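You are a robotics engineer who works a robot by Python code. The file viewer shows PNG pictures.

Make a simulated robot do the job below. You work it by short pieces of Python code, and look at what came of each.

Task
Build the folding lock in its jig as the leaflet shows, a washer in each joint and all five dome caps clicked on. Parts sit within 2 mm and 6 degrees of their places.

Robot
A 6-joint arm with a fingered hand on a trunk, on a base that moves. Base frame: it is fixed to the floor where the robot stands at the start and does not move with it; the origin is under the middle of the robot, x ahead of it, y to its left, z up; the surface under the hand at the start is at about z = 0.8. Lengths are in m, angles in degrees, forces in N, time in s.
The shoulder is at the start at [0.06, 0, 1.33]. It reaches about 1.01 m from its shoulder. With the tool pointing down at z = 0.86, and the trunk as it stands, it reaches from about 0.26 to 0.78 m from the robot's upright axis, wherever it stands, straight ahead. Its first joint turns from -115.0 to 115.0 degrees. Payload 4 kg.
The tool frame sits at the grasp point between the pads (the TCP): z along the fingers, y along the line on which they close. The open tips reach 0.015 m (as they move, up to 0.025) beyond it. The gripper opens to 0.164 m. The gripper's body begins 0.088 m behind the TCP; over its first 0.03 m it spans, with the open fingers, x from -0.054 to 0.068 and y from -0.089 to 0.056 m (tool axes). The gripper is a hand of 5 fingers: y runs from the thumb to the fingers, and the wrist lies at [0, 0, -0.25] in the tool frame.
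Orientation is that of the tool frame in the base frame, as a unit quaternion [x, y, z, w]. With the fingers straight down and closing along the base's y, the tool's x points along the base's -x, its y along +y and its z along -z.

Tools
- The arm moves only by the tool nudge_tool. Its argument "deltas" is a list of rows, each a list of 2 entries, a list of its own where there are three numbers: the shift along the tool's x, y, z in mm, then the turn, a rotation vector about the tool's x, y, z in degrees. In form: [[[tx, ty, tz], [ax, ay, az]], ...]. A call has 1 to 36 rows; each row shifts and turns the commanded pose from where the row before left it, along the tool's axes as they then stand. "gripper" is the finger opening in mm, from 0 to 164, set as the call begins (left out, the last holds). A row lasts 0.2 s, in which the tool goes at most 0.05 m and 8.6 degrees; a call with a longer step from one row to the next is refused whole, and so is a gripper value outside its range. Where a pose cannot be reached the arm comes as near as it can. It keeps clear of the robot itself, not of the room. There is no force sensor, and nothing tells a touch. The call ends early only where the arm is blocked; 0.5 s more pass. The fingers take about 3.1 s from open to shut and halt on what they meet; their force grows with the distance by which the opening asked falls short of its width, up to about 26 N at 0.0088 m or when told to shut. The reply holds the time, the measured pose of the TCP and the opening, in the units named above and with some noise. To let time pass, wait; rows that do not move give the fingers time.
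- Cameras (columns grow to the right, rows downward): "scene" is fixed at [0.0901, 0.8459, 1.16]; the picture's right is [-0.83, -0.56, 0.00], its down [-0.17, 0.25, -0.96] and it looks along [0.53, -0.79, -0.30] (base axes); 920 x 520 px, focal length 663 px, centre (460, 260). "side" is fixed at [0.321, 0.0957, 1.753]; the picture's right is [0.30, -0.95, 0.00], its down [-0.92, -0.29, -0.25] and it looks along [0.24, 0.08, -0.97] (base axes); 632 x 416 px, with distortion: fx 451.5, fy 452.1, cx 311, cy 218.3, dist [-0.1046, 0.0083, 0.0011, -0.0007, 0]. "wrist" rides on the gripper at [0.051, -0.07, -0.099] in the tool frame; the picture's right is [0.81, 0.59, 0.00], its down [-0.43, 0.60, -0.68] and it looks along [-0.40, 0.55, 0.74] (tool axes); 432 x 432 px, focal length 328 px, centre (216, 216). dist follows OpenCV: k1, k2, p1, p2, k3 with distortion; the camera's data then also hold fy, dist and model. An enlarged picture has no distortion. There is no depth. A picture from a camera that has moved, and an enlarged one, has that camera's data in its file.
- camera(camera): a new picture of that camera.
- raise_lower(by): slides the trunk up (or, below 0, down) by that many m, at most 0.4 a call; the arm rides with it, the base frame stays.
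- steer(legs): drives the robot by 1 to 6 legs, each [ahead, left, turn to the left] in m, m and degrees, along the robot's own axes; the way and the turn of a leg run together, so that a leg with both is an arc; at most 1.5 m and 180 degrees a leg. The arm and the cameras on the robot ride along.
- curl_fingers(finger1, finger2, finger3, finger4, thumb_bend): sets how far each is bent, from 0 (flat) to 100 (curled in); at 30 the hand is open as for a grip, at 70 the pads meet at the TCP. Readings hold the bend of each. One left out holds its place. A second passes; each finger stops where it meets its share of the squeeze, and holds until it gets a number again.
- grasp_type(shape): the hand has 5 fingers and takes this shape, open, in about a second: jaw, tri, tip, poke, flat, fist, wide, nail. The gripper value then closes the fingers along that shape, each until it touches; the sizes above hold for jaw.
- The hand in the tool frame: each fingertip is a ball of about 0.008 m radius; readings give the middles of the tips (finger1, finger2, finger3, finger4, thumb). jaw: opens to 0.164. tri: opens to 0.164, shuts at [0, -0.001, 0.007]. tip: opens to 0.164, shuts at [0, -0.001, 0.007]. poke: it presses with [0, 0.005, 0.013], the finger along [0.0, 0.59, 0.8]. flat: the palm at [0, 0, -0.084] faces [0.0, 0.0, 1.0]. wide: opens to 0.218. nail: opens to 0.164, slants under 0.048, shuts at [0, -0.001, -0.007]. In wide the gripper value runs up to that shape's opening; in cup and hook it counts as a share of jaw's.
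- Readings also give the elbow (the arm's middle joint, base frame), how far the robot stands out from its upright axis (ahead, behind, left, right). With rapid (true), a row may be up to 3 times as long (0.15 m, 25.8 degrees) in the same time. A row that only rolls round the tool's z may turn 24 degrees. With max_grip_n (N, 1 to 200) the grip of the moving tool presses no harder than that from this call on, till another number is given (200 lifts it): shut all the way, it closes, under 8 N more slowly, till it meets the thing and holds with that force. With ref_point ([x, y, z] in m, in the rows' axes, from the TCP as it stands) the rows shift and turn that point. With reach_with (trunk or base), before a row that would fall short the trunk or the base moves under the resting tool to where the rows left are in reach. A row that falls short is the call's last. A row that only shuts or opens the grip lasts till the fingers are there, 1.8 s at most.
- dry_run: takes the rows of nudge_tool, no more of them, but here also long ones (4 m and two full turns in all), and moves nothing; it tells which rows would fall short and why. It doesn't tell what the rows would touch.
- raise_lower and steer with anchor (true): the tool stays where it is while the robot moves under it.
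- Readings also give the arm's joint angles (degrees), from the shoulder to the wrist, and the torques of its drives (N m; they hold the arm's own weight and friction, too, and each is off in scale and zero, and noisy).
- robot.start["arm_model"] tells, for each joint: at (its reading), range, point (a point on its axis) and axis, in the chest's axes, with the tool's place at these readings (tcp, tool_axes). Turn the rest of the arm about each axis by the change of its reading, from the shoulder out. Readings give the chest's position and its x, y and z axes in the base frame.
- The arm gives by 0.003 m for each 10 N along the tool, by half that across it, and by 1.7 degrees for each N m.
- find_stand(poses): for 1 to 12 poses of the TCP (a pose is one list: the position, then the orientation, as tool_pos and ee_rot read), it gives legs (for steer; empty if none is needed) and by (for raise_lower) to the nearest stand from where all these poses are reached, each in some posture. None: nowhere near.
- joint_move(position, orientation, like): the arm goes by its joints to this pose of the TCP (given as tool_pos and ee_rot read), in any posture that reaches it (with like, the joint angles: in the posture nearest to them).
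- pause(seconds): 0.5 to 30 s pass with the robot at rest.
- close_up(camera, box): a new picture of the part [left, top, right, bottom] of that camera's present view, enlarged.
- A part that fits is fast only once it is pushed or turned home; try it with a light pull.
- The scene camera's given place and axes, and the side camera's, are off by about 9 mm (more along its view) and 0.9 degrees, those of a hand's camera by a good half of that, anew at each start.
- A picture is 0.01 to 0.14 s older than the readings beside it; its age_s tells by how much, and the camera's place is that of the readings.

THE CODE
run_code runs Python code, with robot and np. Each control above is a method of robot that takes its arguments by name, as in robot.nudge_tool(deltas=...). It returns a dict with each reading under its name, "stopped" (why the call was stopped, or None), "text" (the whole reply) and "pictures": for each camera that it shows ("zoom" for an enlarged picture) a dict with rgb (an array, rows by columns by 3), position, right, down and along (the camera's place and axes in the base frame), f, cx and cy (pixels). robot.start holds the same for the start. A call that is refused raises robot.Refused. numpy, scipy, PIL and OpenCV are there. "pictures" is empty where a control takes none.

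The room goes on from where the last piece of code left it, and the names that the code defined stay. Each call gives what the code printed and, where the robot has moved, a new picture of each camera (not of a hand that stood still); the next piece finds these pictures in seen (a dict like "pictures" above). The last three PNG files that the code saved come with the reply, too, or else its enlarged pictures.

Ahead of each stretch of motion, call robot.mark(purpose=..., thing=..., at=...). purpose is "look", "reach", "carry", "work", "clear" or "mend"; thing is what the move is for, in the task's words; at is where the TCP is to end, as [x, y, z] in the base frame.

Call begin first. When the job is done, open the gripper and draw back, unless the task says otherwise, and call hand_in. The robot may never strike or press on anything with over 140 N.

Request:
begin()

```text
The code runs in /workdir/runs/start0.
t: 0.0
tool_pos: [0.487, -0.138, 1.1097]
ee_rot: [0.0, 1.0, 0.0, -0.001]
opening: 0.164
shape: jaw
bend: [30.0, 30.0, 30.0, 30.0, 30.0]
fingertips: [[0.0848, -0.0282, 0.007], [0.0533, 0.0734, 0.0069], [-0.0528, 0.0728, 0.0068], [-0.0838, -0.0287, 0.0065], [-0.0004, -0.0902, 0.0078]]
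joint angles: [17.9, 20.4, 0.0, 119.8, 0.0, 39.8, -107.9]
joint torques: [0.04, -16.57, 0.96, -7.02, 0.11, 0.0, 0.04]
elbow: [0.2073, -0.0504, 1.6495]
trunk travel left (down, up): [-0.858, 0.132]
robot x, y, heading: [-0.0011, 0.0011, 0.0]
stands out: [0.584, 0.308, 0.308, 0.308]
chest position: [0.0018, 0.0012, 1.3306]
chest axes: [[1.0, 0.0, -0.0012], [0.0, 1.0, -0.0003], [0.0012, 0.0003, 1.0]]
at 0 s; pictures: scene, wrist, side
```

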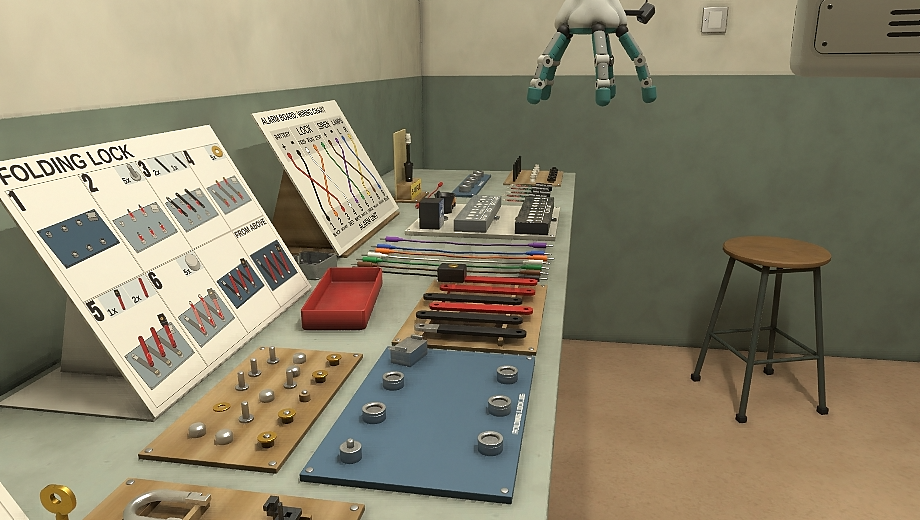

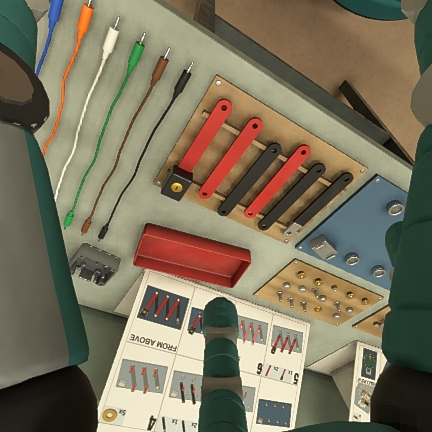

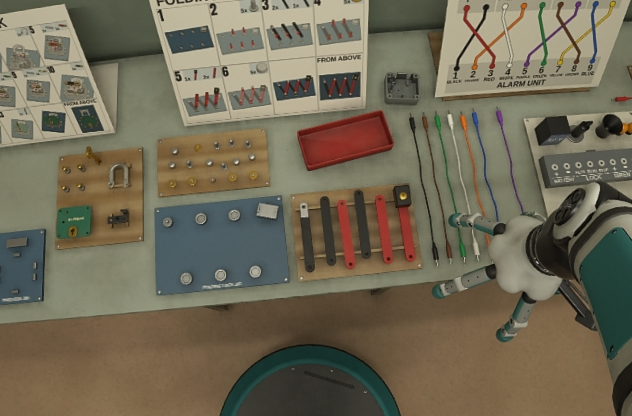

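```python
import os
from PIL import Image
print(robot.start.keys())
print(robot.start['arm_model'])
for k,p in robot.start['pictures'].items():
    print(k,{a:b for a,b in p.items() if a!='rgb'})
def cu(cam,box,name):
    r=robot.close_up(camera=cam,box=box)
    p=r['pictures']['zoom']
    Image.fromarray(p['rgb']).save(name+'.png')
    print(name,p['rgb'].shape,{a:b for a,b in p.items() if a!='rgb'})
    return p
a=cu('scene',[0,120,320,420],'a')
b=cu('side',[150,0,380,130],'b')
c=cu('side',[145,120,435,300],'c')
```

```text
dict_keys(['stopped', 'text', 't', 'tool_pos', 'ee_rot', 'opening', 'shape', 'bend', 'fingertips', 'joint angles', 'joint torques', 'elbow', 'trunk travel left (down, up)', 'robot x, y, heading', 'stands out', 'chest position', 'chest axes', 'pictures', 'arm_model'])
{'at': [17.92, 20.42, 0.0, 119.82, -0.01, 39.76, -107.92], 'range': [[-112.0, 112.0], [-18.0, 155.0], [0.0, 0.0], [2.0, 147.0], [-164.0, 164.0], [-81.0, 81.0], [-172.0, 172.0]], 'point': [[0.0585, -0.0004, -0.0996], [0.0584, -0.0005, 0.0004], [0.0934, -0.0119, 0.0996], [0.2098, -0.0497, 0.3176], [0.3171, -0.0843, 0.2432], [0.4846, -0.1383, 0.032], [0.4847, -0.1383, -0.038]], 'axis': [[0.0012, 0.0003, -1.0], [0.3077, 0.9515, 0.0007], [0.0, 0.0, 0.0], [0.3077, 0.9515, 0.0007], [0.6095, -0.1965, -0.7681], [0.3076, 0.9515, 0.0007], [0.0011, 0.0003, -1.0]], 'slides': [False, False, False, False, False, False, False], 'tcp': [0.4849, -0.1383, -0.218], 'tool_axes': [[-1.0, -0.0001, -0.0011], [-0.0001, 1.0, 0.0003], [0.0011, 0.0003, -1.0]]}
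scene {'position': array([0.0901, 0.8459, 1.16  ]), 'right': array([-0.8287, -0.5597,  0.    ]), 'down': array([-0.1658,  0.2455, -0.9551]), 'along': array([ 0.5346, -0.7915, -0.2963]), 'f': 663.0, 'cx': 460.0, 'cy': 260.0, 'age_s': 0.076}
wrist {'position': array([ 0.4379, -0.2069,  1.2081]), 'right': array([-0.81  ,  0.5864,  0.0011]), 'down': array([0.432 , 0.5953, 0.6775]), 'along': array([ 0.3967,  0.5493, -0.7355]), 'f': 328.4, 'cx': 216.0, 'cy': 216.0, 'age_s': 0.024}
side {'position': array([0.321 , 0.0957, 1.753 ]), 'right': array([ 0.2977, -0.9546,  0.    ]), 'down': array([-0.9236, -0.2881, -0.2528]), 'along': array([ 0.2413,  0.0753, -0.9675]), 'f': 451.5, 'cx': 311.0, 'cy': 218.3, 'fy': 452.1, 'dist': array([-0.1046,  0.0083,  0.0011, -0.0007,  0.    ]), 'model': 'radial', 'age_s': 0.073}
a (520, 920, 3) {'position': array([0.0901, 0.8459, 1.16  ]), 'right': array([-0.8287, -0.5597,  0.    ]), 'down': array([-0.1658,  0.2455, -0.9551]), 'along': array([ 0.5346, -0.7915, -0.2963]), 'f': 1149.1, 'cx': 797.3, 'cy': 242.7, 'age_s': 0.076}
b (415, 632, 3) {'position': array([0.321 , 0.0957, 1.753 ]), 'right': array([ 0.2977, -0.9546,  0.    ]), 'down': array([-0.9236, -0.2881, -0.2528]), 'along': array([ 0.2413,  0.0753, -0.9675]), 'f': 1194.7, 'cx': 443.6, 'cy': 625.5, 'age_s': 0.073}
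c (415, 632, 3) {'position': array([0.321 , 0.0957, 1.753 ]), 'right': array([ 0.2977, -0.9546,  0.    ]), 'down': array([-0.9236, -0.2881, -0.2528]), 'along': array([ 0.2413,  0.0753, -0.9675]), 'f': 967.0, 'cx': 362.4, 'cy': 225.9, 'age_s': 0.073}
at 0 s; pictures: a.png, b.png, c.png
```

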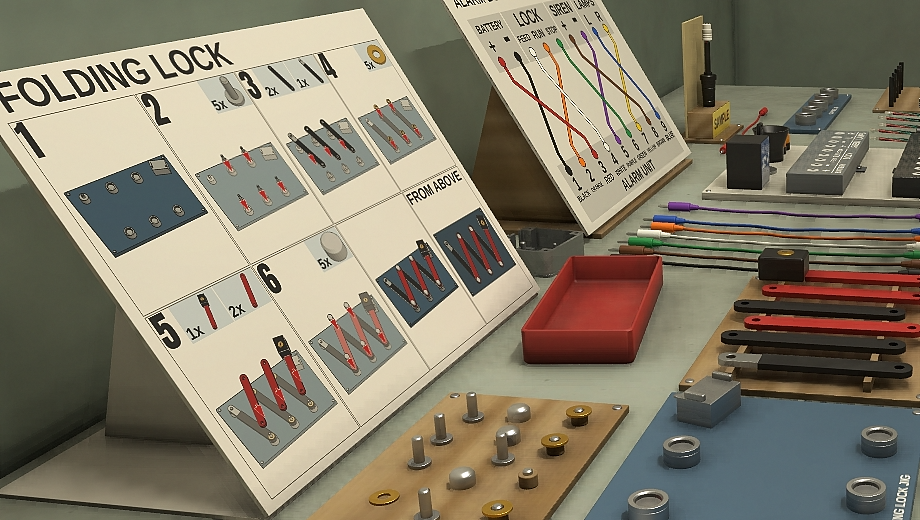

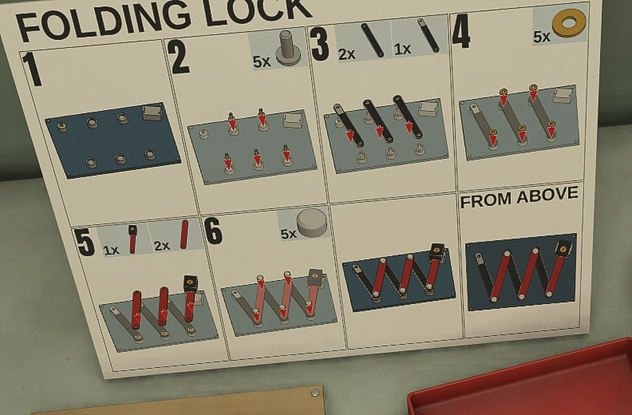

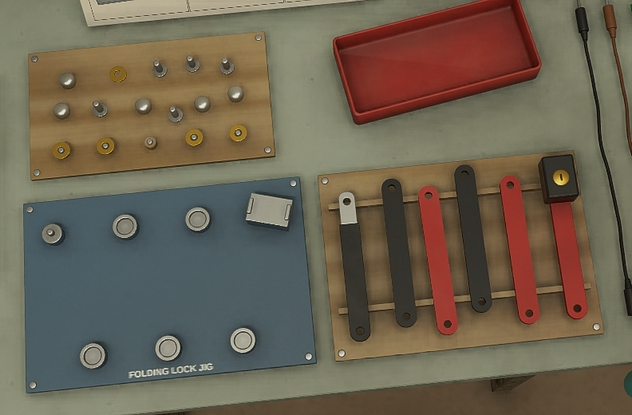

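```python
a=cu('side',[155,10,265,82],'a')
b=cu('side',[262,0,372,72],'b')
c=cu('side',[170,62,280,134],'c')
```

```text
a (415, 632, 3) {'position': array([0.321 , 0.0957, 1.753 ]), 'right': array([ 0.2977, -0.9546,  0.    ]), 'down': array([-0.9236, -0.2881, -0.2528]), 'along': array([ 0.2413,  0.0753, -0.9675]), 'f': 2386.5, 'cx': 866.5, 'cy': 1142.8, 'age_s': 0.073}
b (415, 632, 3) {'position': array([0.321 , 0.0957, 1.753 ]), 'right': array([ 0.2977, -0.9546,  0.    ]), 'down': array([-0.9236, -0.2881, -0.2528]), 'along': array([ 0.2413,  0.0753, -0.9675]), 'f': 2444.3, 'cx': 281.7, 'cy': 1215.6, 'age_s': 0.073}
c (415, 632, 3) {'position': array([0.321 , 0.0957, 1.753 ]), 'right': array([ 0.2977, -0.9546,  0.    ]), 'down': array([-0.9236, -0.2881, -0.2528]), 'along': array([ 0.2413,  0.0753, -0.9675]), 'f': 2486.4, 'cx': 799.1, 'cy': 880.9, 'age_s': 0.073}
at 0 s; pictures: a.png, b.png, c.png
```

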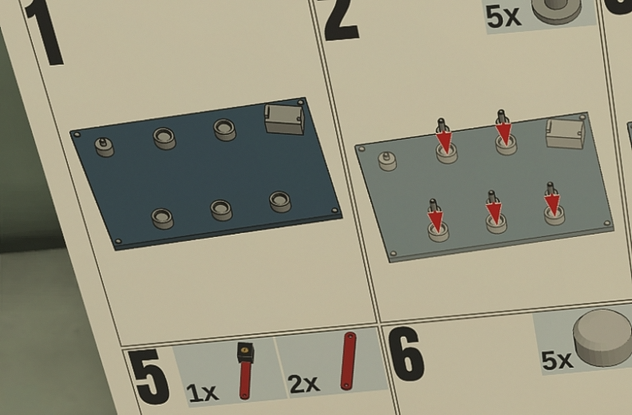

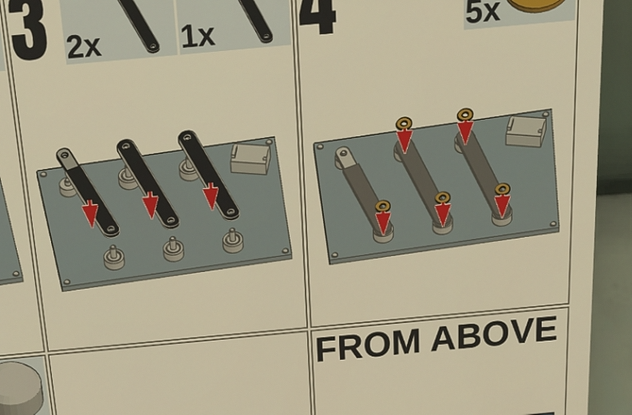

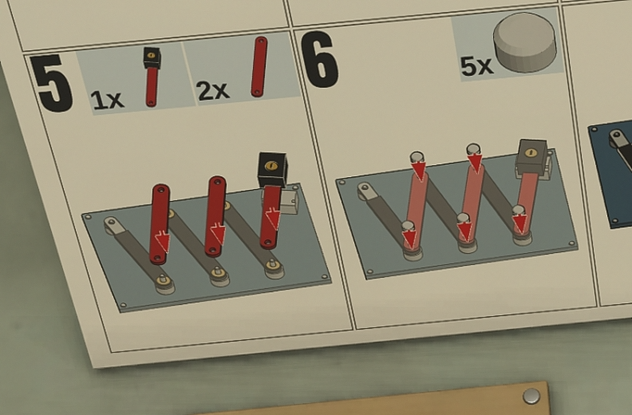

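```python
a=cu('side',[268,52,372,120],'a')
b=cu('side',[152,122,276,202],'b')
c=cu('scene',[130,335,380,480],'c')
```

```text
a (415, 632, 3) {'position': array([0.321 , 0.0957, 1.753 ]), 'right': array([ 0.2977, -0.9546,  0.    ]), 'down': array([-0.9236, -0.2881, -0.2528]), 'along': array([ 0.2413,  0.0753, -0.9675]), 'f': 2660.1, 'cx': 261.5, 'cy': 996.6, 'age_s': 0.073}
b (415, 632, 3) {'position': array([0.321 , 0.0957, 1.753 ]), 'right': array([ 0.2977, -0.9546,  0.    ]), 'down': array([-0.9236, -0.2881, -0.2528]), 'along': array([ 0.2413,  0.0753, -0.9675]), 'f': 2247.8, 'cx': 806.1, 'cy': 492.2, 'age_s': 0.073}
c (520, 920, 3) {'position': array([0.0901, 0.8459, 1.16  ]), 'right': array([-0.8287, -0.5597,  0.    ]), 'down': array([-0.1658,  0.2455, -0.9551]), 'along': array([ 0.5346, -0.7915, -0.2963]), 'f': 2377.5, 'cx': 1195.2, 'cy': -269.0, 'age_s': 0.076}
at 0 s; pictures: a.png, b.png, c.png
```

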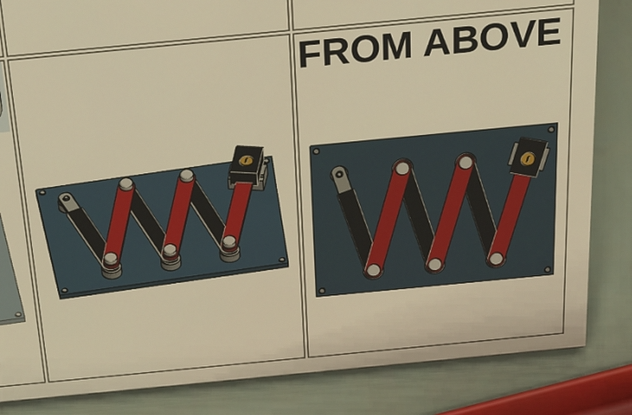

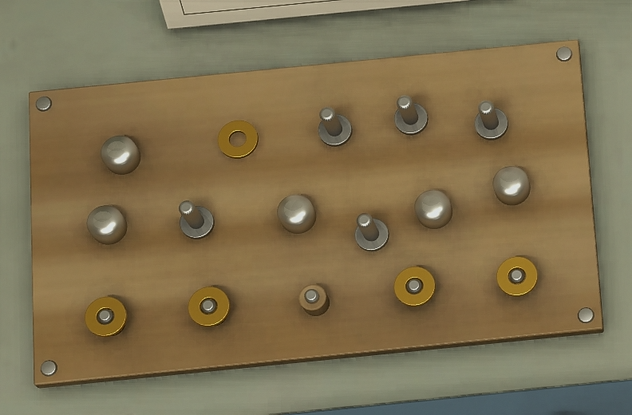

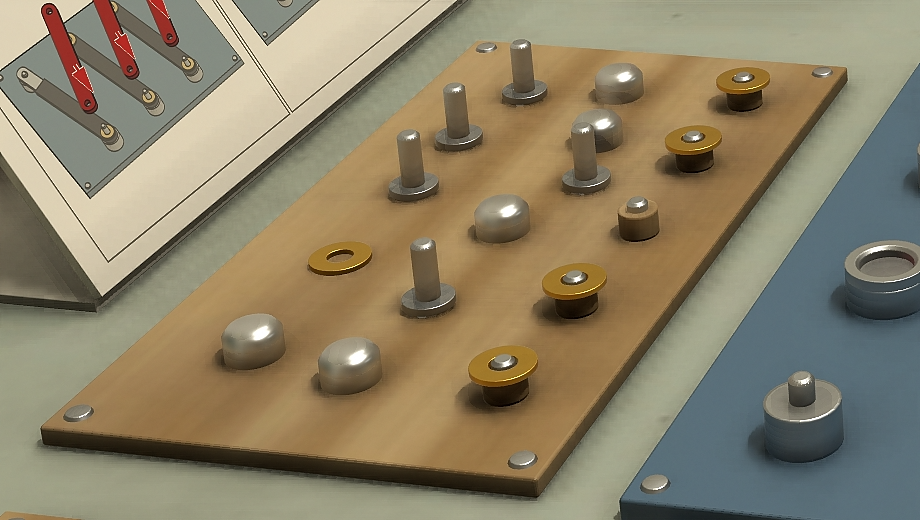

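```python
a=cu('scene',[295,330,545,510],'a')
b=cu('scene',[385,255,555,360],'b')
c=cu('side',[150,190,295,298],'c')
```

```text
a (520, 920, 3) {'position': array([0.0901, 0.8459, 1.16  ]), 'right': array([-0.8287, -0.5597,  0.    ]), 'down': array([-0.1658,  0.2455, -0.9551]), 'along': array([ 0.5346, -0.7915, -0.2963]), 'f': 1915.2, 'cx': 575.6, 'cy': -202.2, 'age_s': 0.076}
b (520, 920, 3) {'position': array([0.0901, 0.8459, 1.16  ]), 'right': array([-0.8287, -0.5597,  0.    ]), 'down': array([-0.1658,  0.2455, -0.9551]), 'along': array([ 0.5346, -0.7915, -0.2963]), 'f': 3283.2, 'cx': 410.5, 'cy': 24.8, 'age_s': 0.076}
c (415, 632, 3) {'position': array([0.321 , 0.0957, 1.753 ]), 'right': array([ 0.2977, -0.9546,  0.    ]), 'down': array([-0.9236, -0.2881, -0.2528]), 'along': array([ 0.2413,  0.0753, -0.9675]), 'f': 1709.5, 'cx': 655.8, 'cy': 108.8, 'age_s': 0.073}
at 0 s; pictures: a.png, b.png, c.png
```

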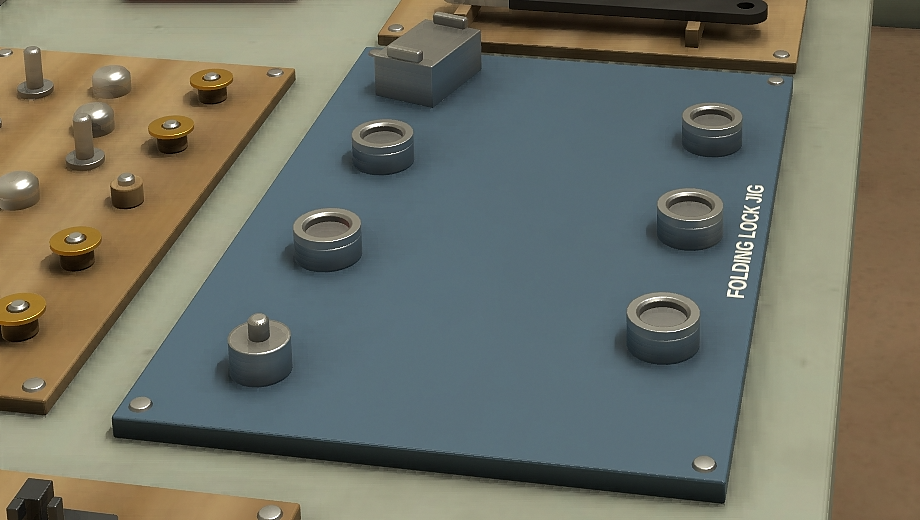

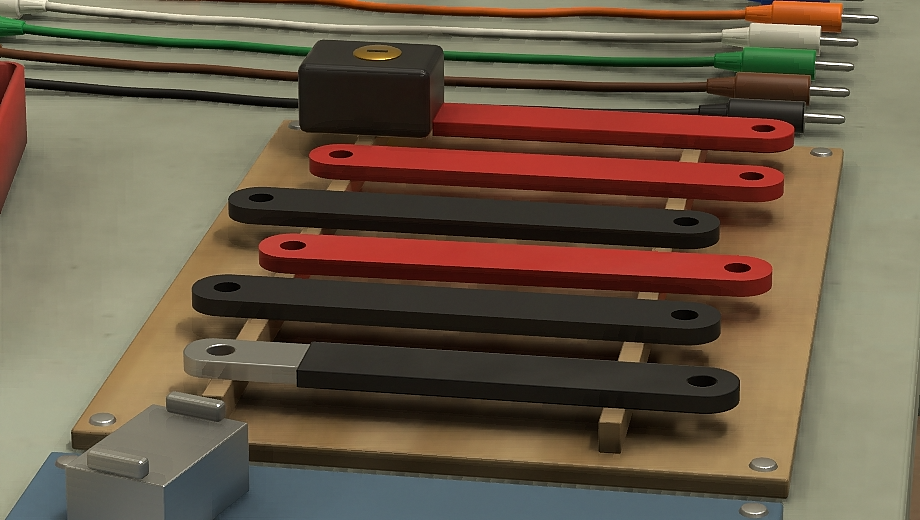

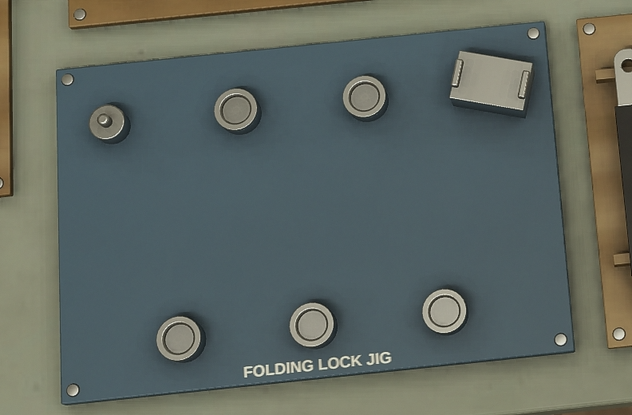

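```python
a=cu('side',[285,178,430,285],'a')
b=cu('scene',[370,328,450,398],'b')
c=cu('wrist',[140,60,380,300],'c')
```

```text
a (415, 632, 3) {'position': array([0.321 , 0.0957, 1.753 ]), 'right': array([ 0.2977, -0.9546,  0.    ]), 'down': array([-0.9236, -0.2881, -0.2528]), 'along': array([ 0.2413,  0.0753, -0.9675]), 'f': 1737.5, 'cx': 134.8, 'cy': 156.3, 'age_s': 0.073}
b (520, 920, 3) {'position': array([0.0901, 0.8459, 1.16  ]), 'right': array([-0.8287, -0.5597,  0.    ]), 'down': array([-0.1658,  0.2455, -0.9551]), 'along': array([ 0.5346, -0.7915, -0.2963]), 'f': 4924.8, 'cx': 831.4, 'cy': -505.1, 'age_s': 0.076}
c (432, 432, 3) {'position': array([ 0.4379, -0.2069,  1.2081]), 'right': array([-0.81  ,  0.5864,  0.0011]), 'down': array([0.432 , 0.5953, 0.6775]), 'along': array([ 0.3967,  0.5493, -0.7355]), 'f': 591.1, 'cx': 136.8, 'cy': 280.8, 'age_s': 0.024}
at 0 s; pictures: a.png, b.png, c.png
```

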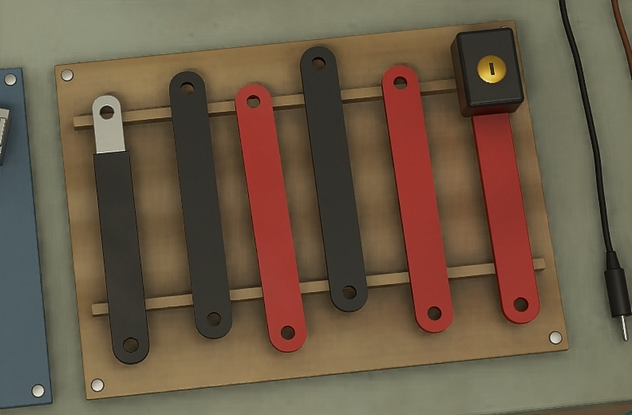

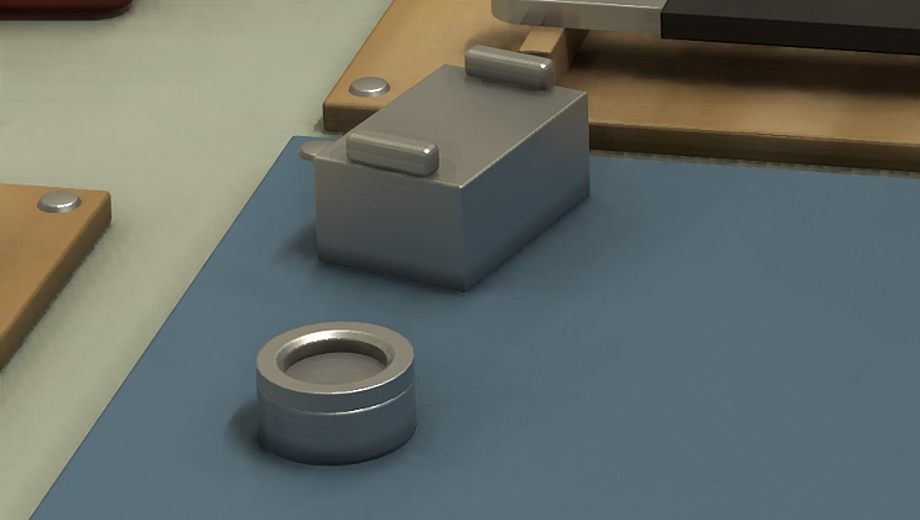

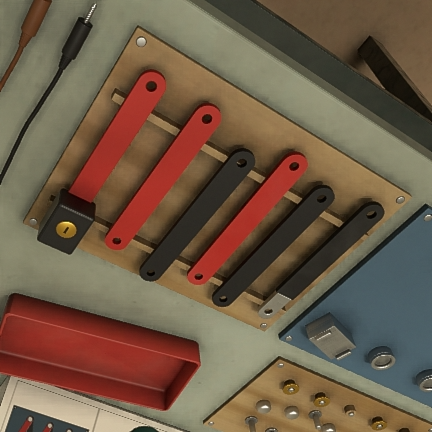

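```python
import cv2, pickle
from scipy.spatial.transform import Rotation as Rot
from scipy.optimize import least_squares
np.set_printoptions(precision=4,suppress=True,linewidth=160)
S0=robot.start['pictures']
def camR(p):
    M=np.array([p['right'],p['down'],p['along']],float)
    u,s,vt=np.linalg.svd(M); return u@vt
def proj0(p,X):
    X=np.atleast_2d(X); c=(X-p['position'])@camR(p).T
    xy=c[:,:2]/c[:,2:]
    if 'dist' in p:
        k1,k2,p1,p2,k3=p['dist']; x,y=xy.T; r2=x*x+y*y; d=1+k1*r2+k2*r2**2+k3*r2**3
        xy=np.c_[x*d+2*p1*x*y+p2*(r2+2*x*x), y*d+p1*(r2+2*y*y)+2*p2*x*y]
    return xy*[p['f'],p.get('fy',p['f'])]+[p['cx'],p['cy']]
def ray0(p,uv):
    d=np.array([(uv[0]-p['cx'])/p['f'],(uv[1]-p['cy'])/p.get('fy',p['f']),1.])@camR(p)
    return np.array(p['position']),d/np.linalg.norm(d)
def tri(rays):
    A=np.zeros((3,3));b=np.zeros(3)
    for o,d in rays:
        P=np.eye(3)-np.outer(d,d);A+=P;b+=P@o
    X=np.linalg.solve(A,b)
    return X,[np.linalg.norm(np.cross(X-o,d)) for o,d in rays]
def zp(cam,f,cx,cy):
    p={k:v for k,v in S0[cam].items() if k in('position','right','down','along')}; p.update(f=f,cx=cx,cy=cy); return p
sj=zp('scene',1915.2,575.6,-202.2); dj=zp('side',1709.5,655.8,108.8)
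sp=zp('scene',2377.5,1195.2,-269.0); dp=zp('side',2247.8,806.1,492.2)
sb=zp('scene',3283.2,410.5,24.8); db=zp('side',1737.5,134.8,156.3)
obs0={
'J_fl':[(sj,(140,403)),(dj,(68,79))],'J_nl':[(sj,(704,463)),(dj,(72,390))],'J_nr':[(sj,(776,79)),(dj,(560,340))],
'A':[(sj,(259,317)),(dj,(103,119))],'F1':[(sj,(327,222)),(dj,(236,108))],'F2':[(sj,(383,131)),(dj,(364,96))],
'N1':[(sj,(663,308)),(dj,(179,339))],'N2':[(sj,(690,201)),(dj,(312,325))],'N3':[(sj,(712,114)),(dj,(444,311))],
'P_fl':[(sp,(78,411)),(dp,(43,103))],'P_nl':[(sp,(523,459)),(dp,(48,368))],'P_nr':[(sp,(822,71)),(dp,(586,315))],'P_fr':[(sp,(486,47)),(dp,(564,54))],
'p1':[(sp,(423,243)),(dp,(186,207))],'p2':[(sp,(408,134)),(dp,(327,114))],'p3':[(sp,(454,87)),(dp,(405,102))],'p4':[(sp,(521,43)),(dp,(486,107))],'p5':[(sp,(583,128)),(dp,(364,219))],
'w1':[(sp,(503,364)),(dp,(105,316))],'w2':[(sp,(574,280)),(dp,(208,306))],'w3':[(sp,(693,139)),(dp,(414,286))],'w4':[(sp,(743,79)),(dp,(516,275))],'w5':[(sp,(340,256)),(dp,(237,139))],
'c1':[(sp,(252,326)),(dp,(119,152))],'c2':[(sp,(349,350)),(dp,(105,223))],'c3':[(sp,(502,205)),(dp,(295,212))],'c4':[(sp,(598,118)),(dp,(433,207))],'c5':[(sp,(619,72)),(dp,(511,184))],
'B_fl':[(sb,(103,418)),(db,(67,75))],'B_nl':[(sb,(763,464)),(db,(97,385))],'B_nr':[(sb,(821,152)),(db,(556,338))],
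'b1f':[(sb,(221,350)),(db,(107,112))],'b1n':[(sb,(702,381)),(db,(130,345))],
'b2f':[(sb,(227,287)),(db,(187,88))],'b2n':[(sb,(684,315)),(db,(213,319))],
'b3f':[(sb,(292,245)),(db,(253,101))],'b3n':[(sb,(737,268)),(db,(288,332))],
'b4f':[(sb,(260,198)),(db,(318,63))],'b4n':[(sb,(686,221)),(db,(349,292))],
'b5f':[(sb,(340,154)),(db,(400,83))],'b5n':[(sb,(751,176)),(db,(434,313))],
'b6f':[(sb,(377,52)),(db,(491,69))],'b6n':[(sb,(764,128)),(db,(521,304))],
}
P0={}
for k,v in obs0.items():
    X,e=tri([ray0(p,uv) for p,uv in v]);P0[k]=X;print(k,X,np.round(e[0]*1e3,1),round(np.hypot(*X[:2]),3))
```

```text
J_fl [0.4777 0.5001 0.8085] 5.6 0.692
J_nl [0.3168 0.4299 0.8104] 8.0 0.534
J_nr [0.4238 0.1845 0.8062] 9.3 0.462
A [0.4595 0.4651 0.8265] 6.1 0.654
F1 [0.4894 0.3988 0.8188] 6.4 0.631
F2 [0.5183 0.3325 0.8175] 6.9 0.616
N1 [0.3601 0.3814 0.8209] 8.4 0.525
N2 [0.3892 0.3152 0.8197] 8.7 0.501
N3 [0.4183 0.2491 0.8182] 8.9 0.487
P_fl [0.6317 0.5596 0.805 ] 3.4 0.844
P_nl [0.5157 0.5095 0.8061] 5.0 0.725
P_nr [0.6129 0.2919 0.8013] 6.5 0.679
P_fr [0.7295 0.3423 0.7998] 4.9 0.806
p1 [0.5994 0.4719 0.8232] 4.4 0.763
p2 [0.6605 0.4286 0.8214] 4.6 0.787
p3 [0.6769 0.3975 0.8205] 4.7 0.785
p4 [0.6857 0.3621 0.8202] 4.8 0.775
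p5 [0.6185 0.3954 0.8215] 4.8 0.734
w1 [0.5438 0.4912 0.814 ] 4.9 0.733
w2 [0.5623 0.45   0.8129] 5.2 0.72
w3 [0.5994 0.367  0.8109] 5.7 0.703
w4 [0.618  0.3255 0.8104] 5.8 0.699
w5 [0.6427 0.4694 0.8041] 4.3 0.796
c1 [0.6183 0.515  0.812 ] 4.4 0.805
c2 [0.5849 0.5084 0.8126] 4.9 0.775
c3 [0.6161 0.4299 0.8108] 5.3 0.751
c4 [0.6375 0.372  0.8097] 5.6 0.738
c5 [0.6591 0.3427 0.8086] 5.9 0.743
B_fl [0.5994 0.2252 0.8008] 7.2 0.64
B_nl [0.4371 0.1547 0.8028] 9.3 0.464
B_nr [ 0.5392 -0.0791  0.7985] 10.7 0.545
b1f [0.582  0.1953 0.8139] 7.6 0.614
b1n [0.4616 0.1436 0.8157] 9.3 0.483
b2f [0.6093 0.1565 0.813 ] 7.7 0.629
b2n [0.4889 0.1047 0.8148] 9.4 0.5
b3f [0.6136 0.1188 0.8127] 8.1 0.625
b3n [0.4945 0.0637 0.8141] 9.6 0.499
b4f [0.6466 0.0899 0.8115] 8.1 0.653
b4n [0.5257 0.0379 0.8137] 9.6 0.527
b5f [0.6496 0.0424 0.8111] 8.7 0.651
b5n [ 0.529  -0.0095  0.813 ] 10.0 0.529
b6f [ 0.6663 -0.0027  0.8301] 8.8 0.666
b6n [ 0.5481 -0.0539  0.8124] 10.0 0.551
at 0 s; pictures: none, as the robot has not moved
```

```python
r=robot.close_up(camera='scene',box=[300,400,453,487]); print(r.keys()); print(r['text'])
r=robot.camera(camera='wrist'); print(r.keys()); print(r['text'])
L=[]
for i in range(12):
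    r=robot.camera(camera='wrist'); p=r['pictures']['wrist']
    L.append(np.r_[p['position'],p['along'],p['right']])
    if i<3: print(r.get('t'),r.get('tool_pos'),r.get('ee_rot'))
L=np.array(L);print(L.mean(0));print(L.std(0)*1e3)
print([m for m in dir(robot) if not m.startswith('_')])
```

```text
dict_keys(['stopped', 'text', '5.98 times; it has an f, cx and cy of its own', 'pictures'])
5.98 times; it has an f, cx and cy of its own
dict_keys(['stopped', 'text', 'taken', 'pictures'])
taken
None None None
None None None
None None None
[ 0.4379 -0.2069  1.2081  0.3967  0.5493 -0.7355 -0.81    0.5864  0.0011]
[0. 0. 0. 0. 0. 0. 0. 0. 0.]
['Refused', 'start']
at 0 s; pictures: 017_zoom.png
```

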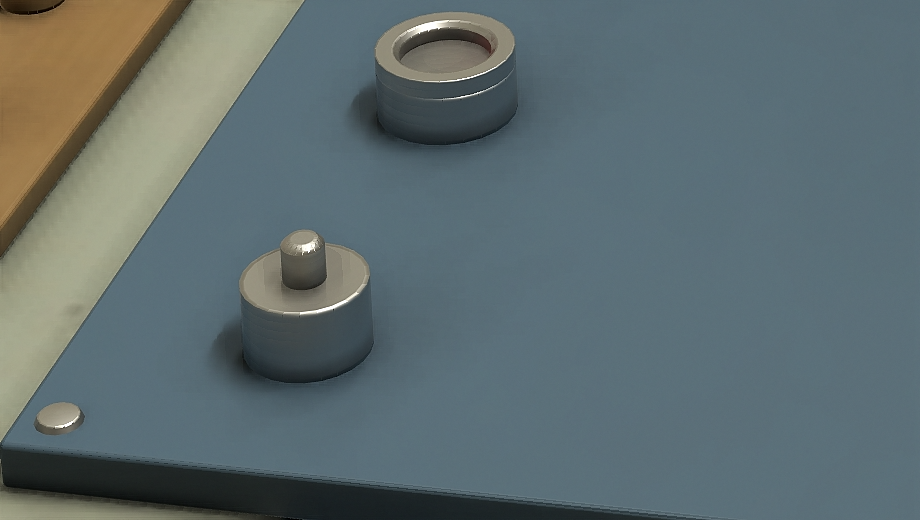

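```python
SZ={'scene':(920,520),'side':(632,416),'wrist':(432,432)}
def zoom_px(cam,uv,z=6):
    W,H=SZ[cam]; w,h=W/z,H/z
    l=min(max(uv[0]-w/2,0),W-w); t=min(max(uv[1]-h/2,0),H-h)
    r=robot.close_up(camera=cam,box=[int(round(l)),int(round(t)),int(round(l+w)),int(round(t+h))])
    p=dict(r['pictures']['zoom']); p['cam']=cam; return p
def tiles(cam,box,z=6,ov=0.3):
    W,H=SZ[cam]; w,h=W/z,H/z
    nx=max(1,int(np.ceil((box[2]-box[0]-w)/(w*(1-ov))))+1); ny=max(1,int(np.ceil((box[3]-box[1]-h)/(h*(1-ov))))+1)
    return [zoom_px(cam,(x,y),z) for y in np.linspace(box[1]+h/2,box[3]-h/2,ny) for x in np.linspace(box[0]+w/2,box[2]-w/2,nx)]
def mosaic(T,f=None):
    f=f or np.median([p['f'] for p in T])
    bs=np.array([[(-p['cx'])*f/p['f'],(-p['cy'])*f/p['f'],(p['rgb'].shape[1]-p['cx'])*f/p['f'],(p['rgb'].shape[0]-p['cy'])*f/p['f']] for p in T])
    x0,y0=np.floor(bs[:,:2].min(0)); x1,y1=np.ceil(bs[:,2:].max(0)); W,H=int(x1-x0),int(y1-y0)
    acc=np.zeros((H,W,3),np.float32);ws=np.zeros((H,W),np.float32)
    for p in T:
        s=f/p['f']; h,w=p['rgb'].shape[:2]
        M=np.array([[s,0,(0.5-p['cx'])*s-x0-0.5],[0,s,(0.5-p['cy'])*s-y0-0.5]])
        wt=np.minimum(np.minimum(np.arange(w),np.arange(w)[::-1])[None],np.minimum(np.arange(h),np.arange(h)[::-1])[:,None]).astype(np.float32)
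        wt=cv2.warpAffine(wt,M,(W,H)); acc+=cv2.warpAffine(p['rgb'].astype(np.float32),M,(W,H),borderMode=cv2.BORDER_REPLICATE)*wt[...,None]; ws+=wt
    q={k:v for k,v in T[0].items()}; q.update(rgb=np.clip(acc/np.maximum(ws,1e-6)[...,None],0,255).astype(np.uint8),f=f,cx=-x0,cy=-y0); return q
import time;t0=time.time()
Tsc=tiles('scene',[0,120,565,510]); Msc=mosaic(Tsc);print(len(Tsc),Msc['rgb'].shape,time.time()-t0)
Tsd=tiles('side',[145,0,440,300]); Msd=mosaic(Tsd);print(len(Tsd),Msd['rgb'].shape,time.time()-t0)
Tw0=tiles('wrist',[90,60,420,432],z=4); Mw0=mosaic(Tw0);print(len(Tw0),Mw0['rgb'].shape,time.time()-t0)
Hsc0=zoom_px('scene',(595,60),4.5); Hsd0=zoom_px('side',(500,275),2.8)
def save(im,name,scale=1):
    if isinstance(im,dict): im=im['rgb']
    if scale!=1: im=cv2.resize(im,None,fx=scale,fy=scale,interpolation=cv2.INTER_AREA if scale<1 else cv2.INTER_CUBIC)
    Image.fromarray(im).save(name+'.png')
save(Mw0,'a',0.8);save(Hsc0,'b');save(Msd,'c',0.7)
```

```text
30 (2332, 3381, 3) 37.04234027862549
24 (1807, 1813, 3) 56.797738790512085
20 (1488, 1320, 3) 67.87983417510986
at 0 s; pictures: a.png, b.png, c.png
```

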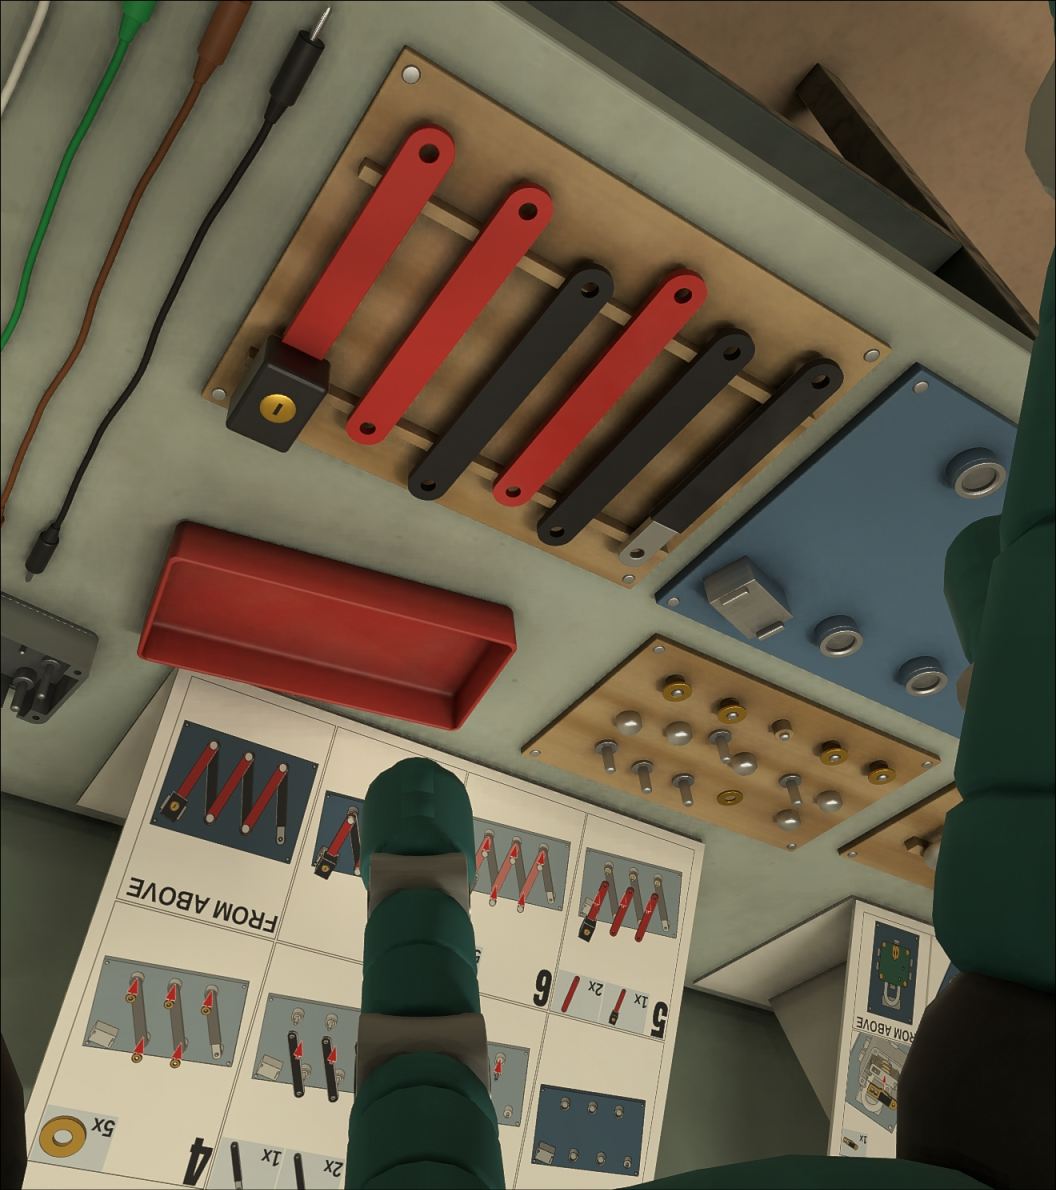

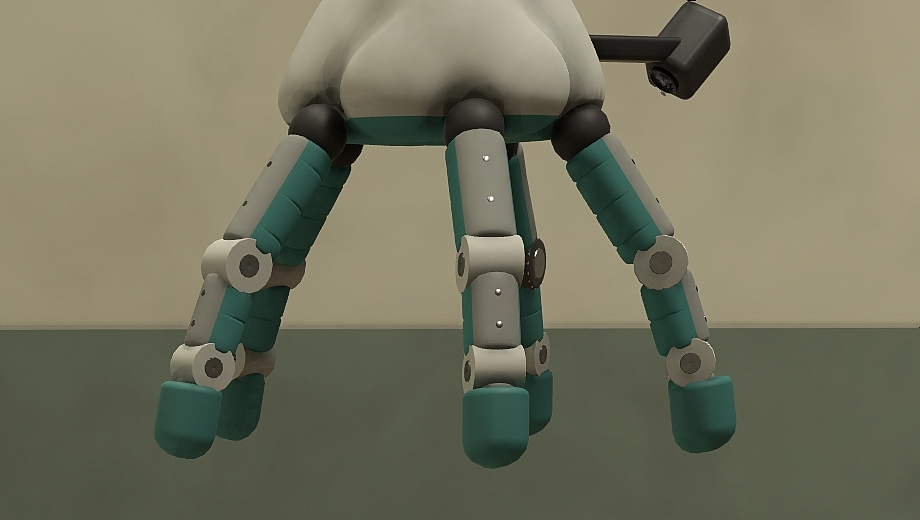

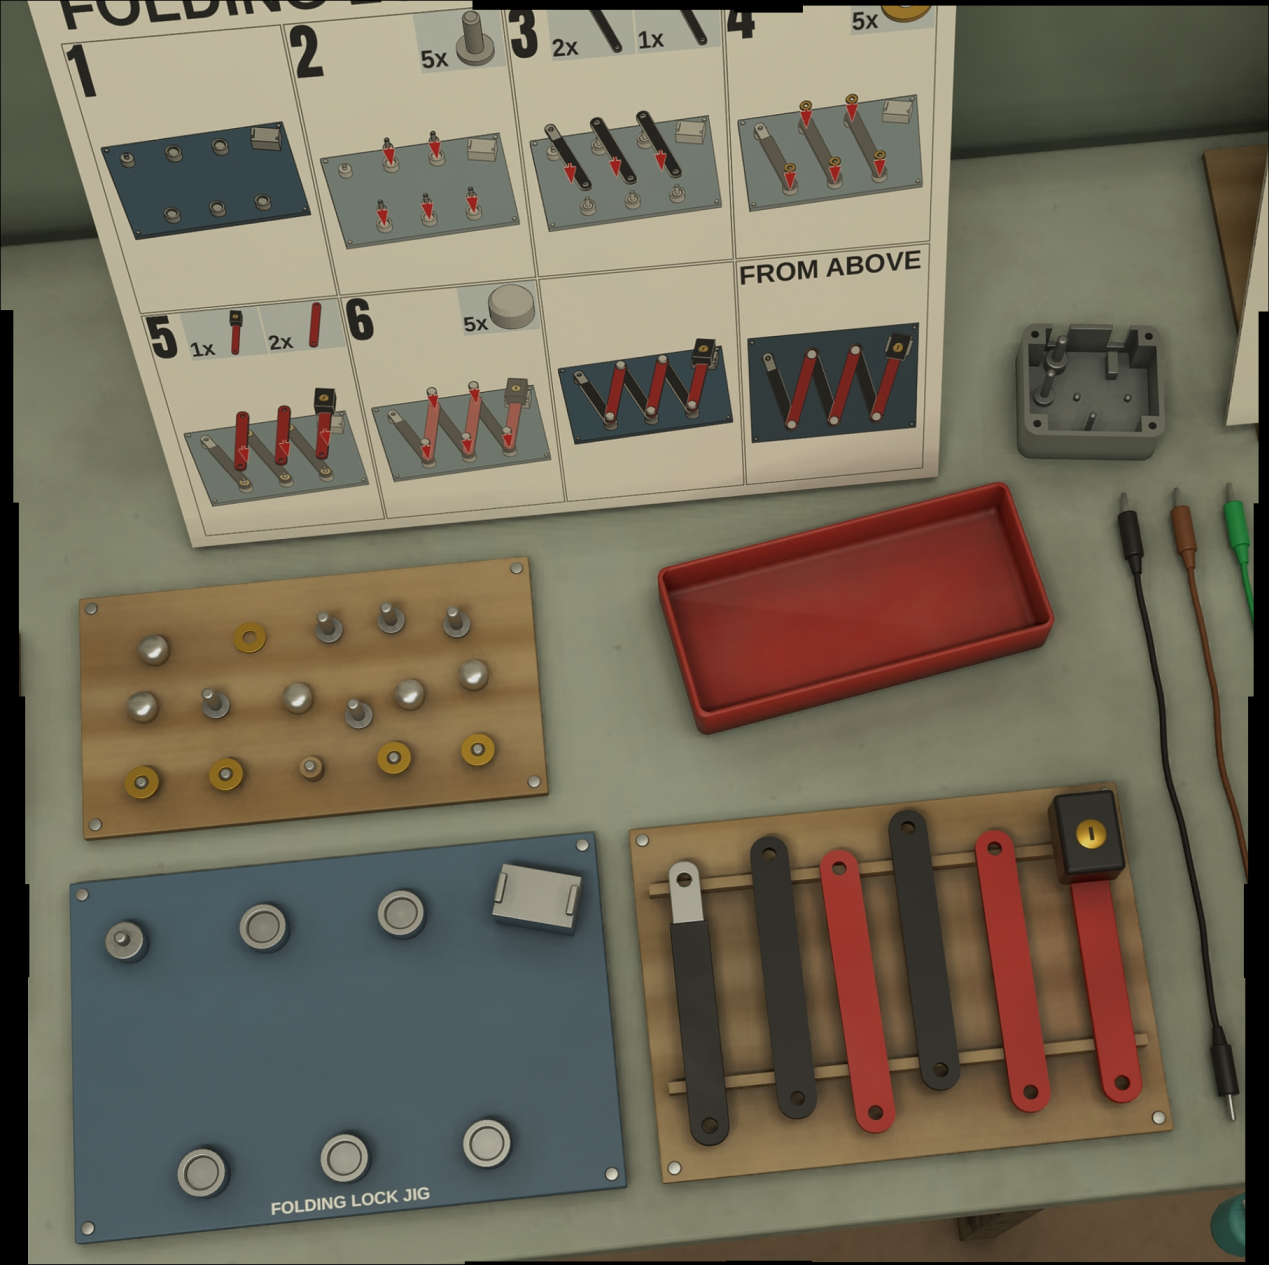

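```python
# nominal wrist mount from start data
def pose_of(r): return np.array(r['tool_pos'],float),Rot.from_quat(r['ee_rot']).as_matrix()
tp,tR=pose_of(robot.start)
w=S0['wrist']; print(tR.T@(w['position']-tp), camR(w)@tR)
Wp_nom=np.array([0.051,-0.07,-0.099]); 
al=-Wp_nom/np.linalg.norm(Wp_nom); print(al)
print(robot.start['text'])
save(Msc['rgb'][:1700,:2000],'a',0.6); save(Hsd0,'b')
```

```text
[ 0.0493 -0.0689 -0.0983] [[ 0.81    0.5864  0.0005]
 [-0.4306  0.5953 -0.6784]
 [-0.3981  0.5493  0.7347]]
[-0.3877  0.5322  0.7526]
t: 0.0
tool_pos: [0.487, -0.138, 1.1097]
ee_rot: [0.0, 1.0, 0.0, -0.001]
opening: 0.164
shape: jaw
bend: [30.0, 30.0, 30.0, 30.0, 30.0]
fingertips: [[0.0848, -0.0282, 0.007], [0.0533, 0.0734, 0.0069], [-0.0528, 0.0728, 0.0068], [-0.0838, -0.0287, 0.0065], [-0.0004, -0.0902, 0.0078]]
joint angles: [17.9, 20.4, 0.0, 119.8, 0.0, 39.8, -107.9]
joint torques: [0.04, -16.57, 0.96, -7.02, 0.11, 0.0, 0.04]
elbow: [0.2073, -0.0504, 1.6495]
trunk travel left (down, up): [-0.858, 0.132]
robot x, y, heading: [-0.0011, 0.0011, 0.0]
stands out: [0.584, 0.308, 0.308, 0.308]
chest position: [0.0018, 0.0012, 1.3306]
chest axes: [[1.0, 0.0, -0.0012], [0.0, 1.0, -0.0003], [0.0012, 0.0003, 1.0]]
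at 0 s; pictures: a.png, b.png
```

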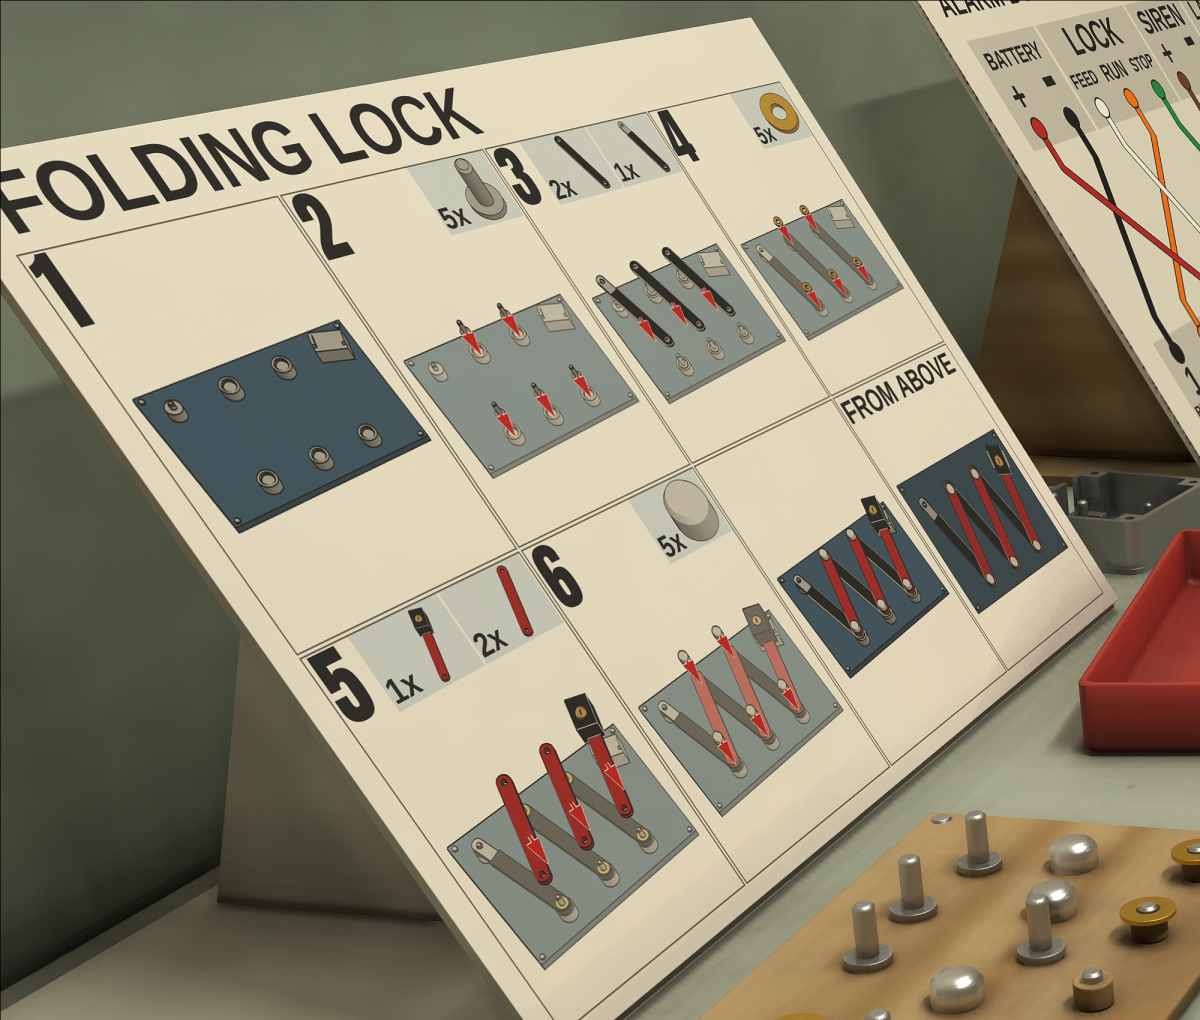

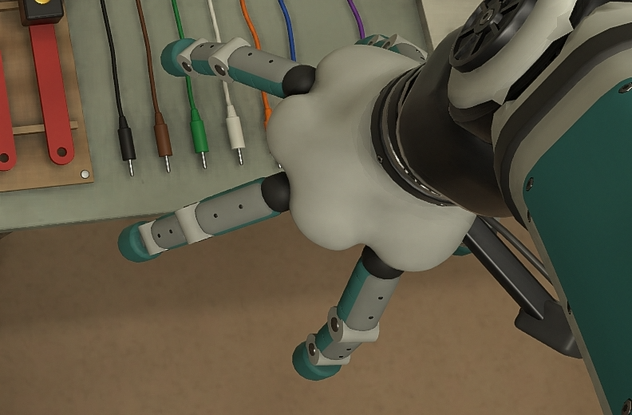

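```python
for i in range(4):
    r=robot.pause(seconds=0.5); p=robot.camera(camera='wrist')['pictures']['wrist']
    tp,tR=pose_of(r)
    print(r['t'],tp,r['ee_rot'],r['opening'],r['robot x, y, heading'],r['joint angles'],'|',p['position'],p['along'],p['right'],tR.T@(p['position']-tp))
    print('   ',r['fingertips'])
```

```text
0.5 [ 0.4874 -0.1382  1.1098] [0.0, 1.0, 0.0, -0.001] 0.164 [-0.0011, 0.0011, 0.0] [17.9, 20.5, 0.0, 119.7, -0.1, 39.9, -107.8] | [ 0.4377 -0.2064  1.2092] [ 0.3967  0.547  -0.7371] [-0.8094  0.5873  0.0003] [ 0.0499 -0.0682 -0.0993]
    [[0.0848, -0.0282, 0.007], [0.0533, 0.0734, 0.0069], [-0.0528, 0.0728, 0.0068], [-0.0838, -0.0287, 0.0065], [-0.0004, -0.0902, 0.0078]]
1.0 [ 0.4875 -0.1382  1.1098] [0.0, 1.0, 0.0, -0.001] 0.164 [-0.0011, 0.0011, 0.0] [17.9, 20.5, 0.0, 119.7, -0.1, 39.9, -107.8] | [ 0.4378 -0.2064  1.2092] [ 0.3969  0.547  -0.737 ] [-0.8093  0.5873  0.0001] [ 0.0499 -0.0682 -0.0993]
    [[0.0848, -0.0282, 0.007], [0.0533, 0.0734, 0.0069], [-0.0528, 0.0728, 0.0068], [-0.0838, -0.0287, 0.0065], [-0.0004, -0.0902, 0.0078]]
1.5 [ 0.4872 -0.1382  1.1099] [0.0, 1.0, 0.0, -0.001] 0.164 [-0.0011, 0.0011, 0.0] [17.9, 20.5, 0.0, 119.7, -0.1, 39.9, -107.9] | [ 0.4375 -0.2064  1.2092] [ 0.3971  0.547  -0.7369] [-0.8094  0.5873 -0.0001] [ 0.0499 -0.0682 -0.0992]
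    [[0.0848, -0.0282, 0.007], [0.0533, 0.0734, 0.0069], [-0.0528, 0.0728, 0.0068], [-0.0838, -0.0287, 0.0065], [-0.0004, -0.0902, 0.0078]]
2.0 [ 0.4873 -0.1382  1.1099] [0.0, 1.0, 0.0, -0.001] 0.164 [-0.0011, 0.0011, 0.0] [17.9, 20.5, 0.0, 119.7, -0.1, 39.9, -107.9] | [ 0.4375 -0.2064  1.2092] [ 0.3971  0.547  -0.7369] [-0.8094  0.5873 -0.0001] [ 0.05   -0.0682 -0.0992]
    [[0.0848, -0.0282, 0.007], [0.0533, 0.0734, 0.0069], [-0.0528, 0.0728, 0.0068], [-0.0838, -0.0287, 0.0065], [-0.0004, -0.0902, 0.0078]]
at 2 s; pictures: scene, wrist, side
```

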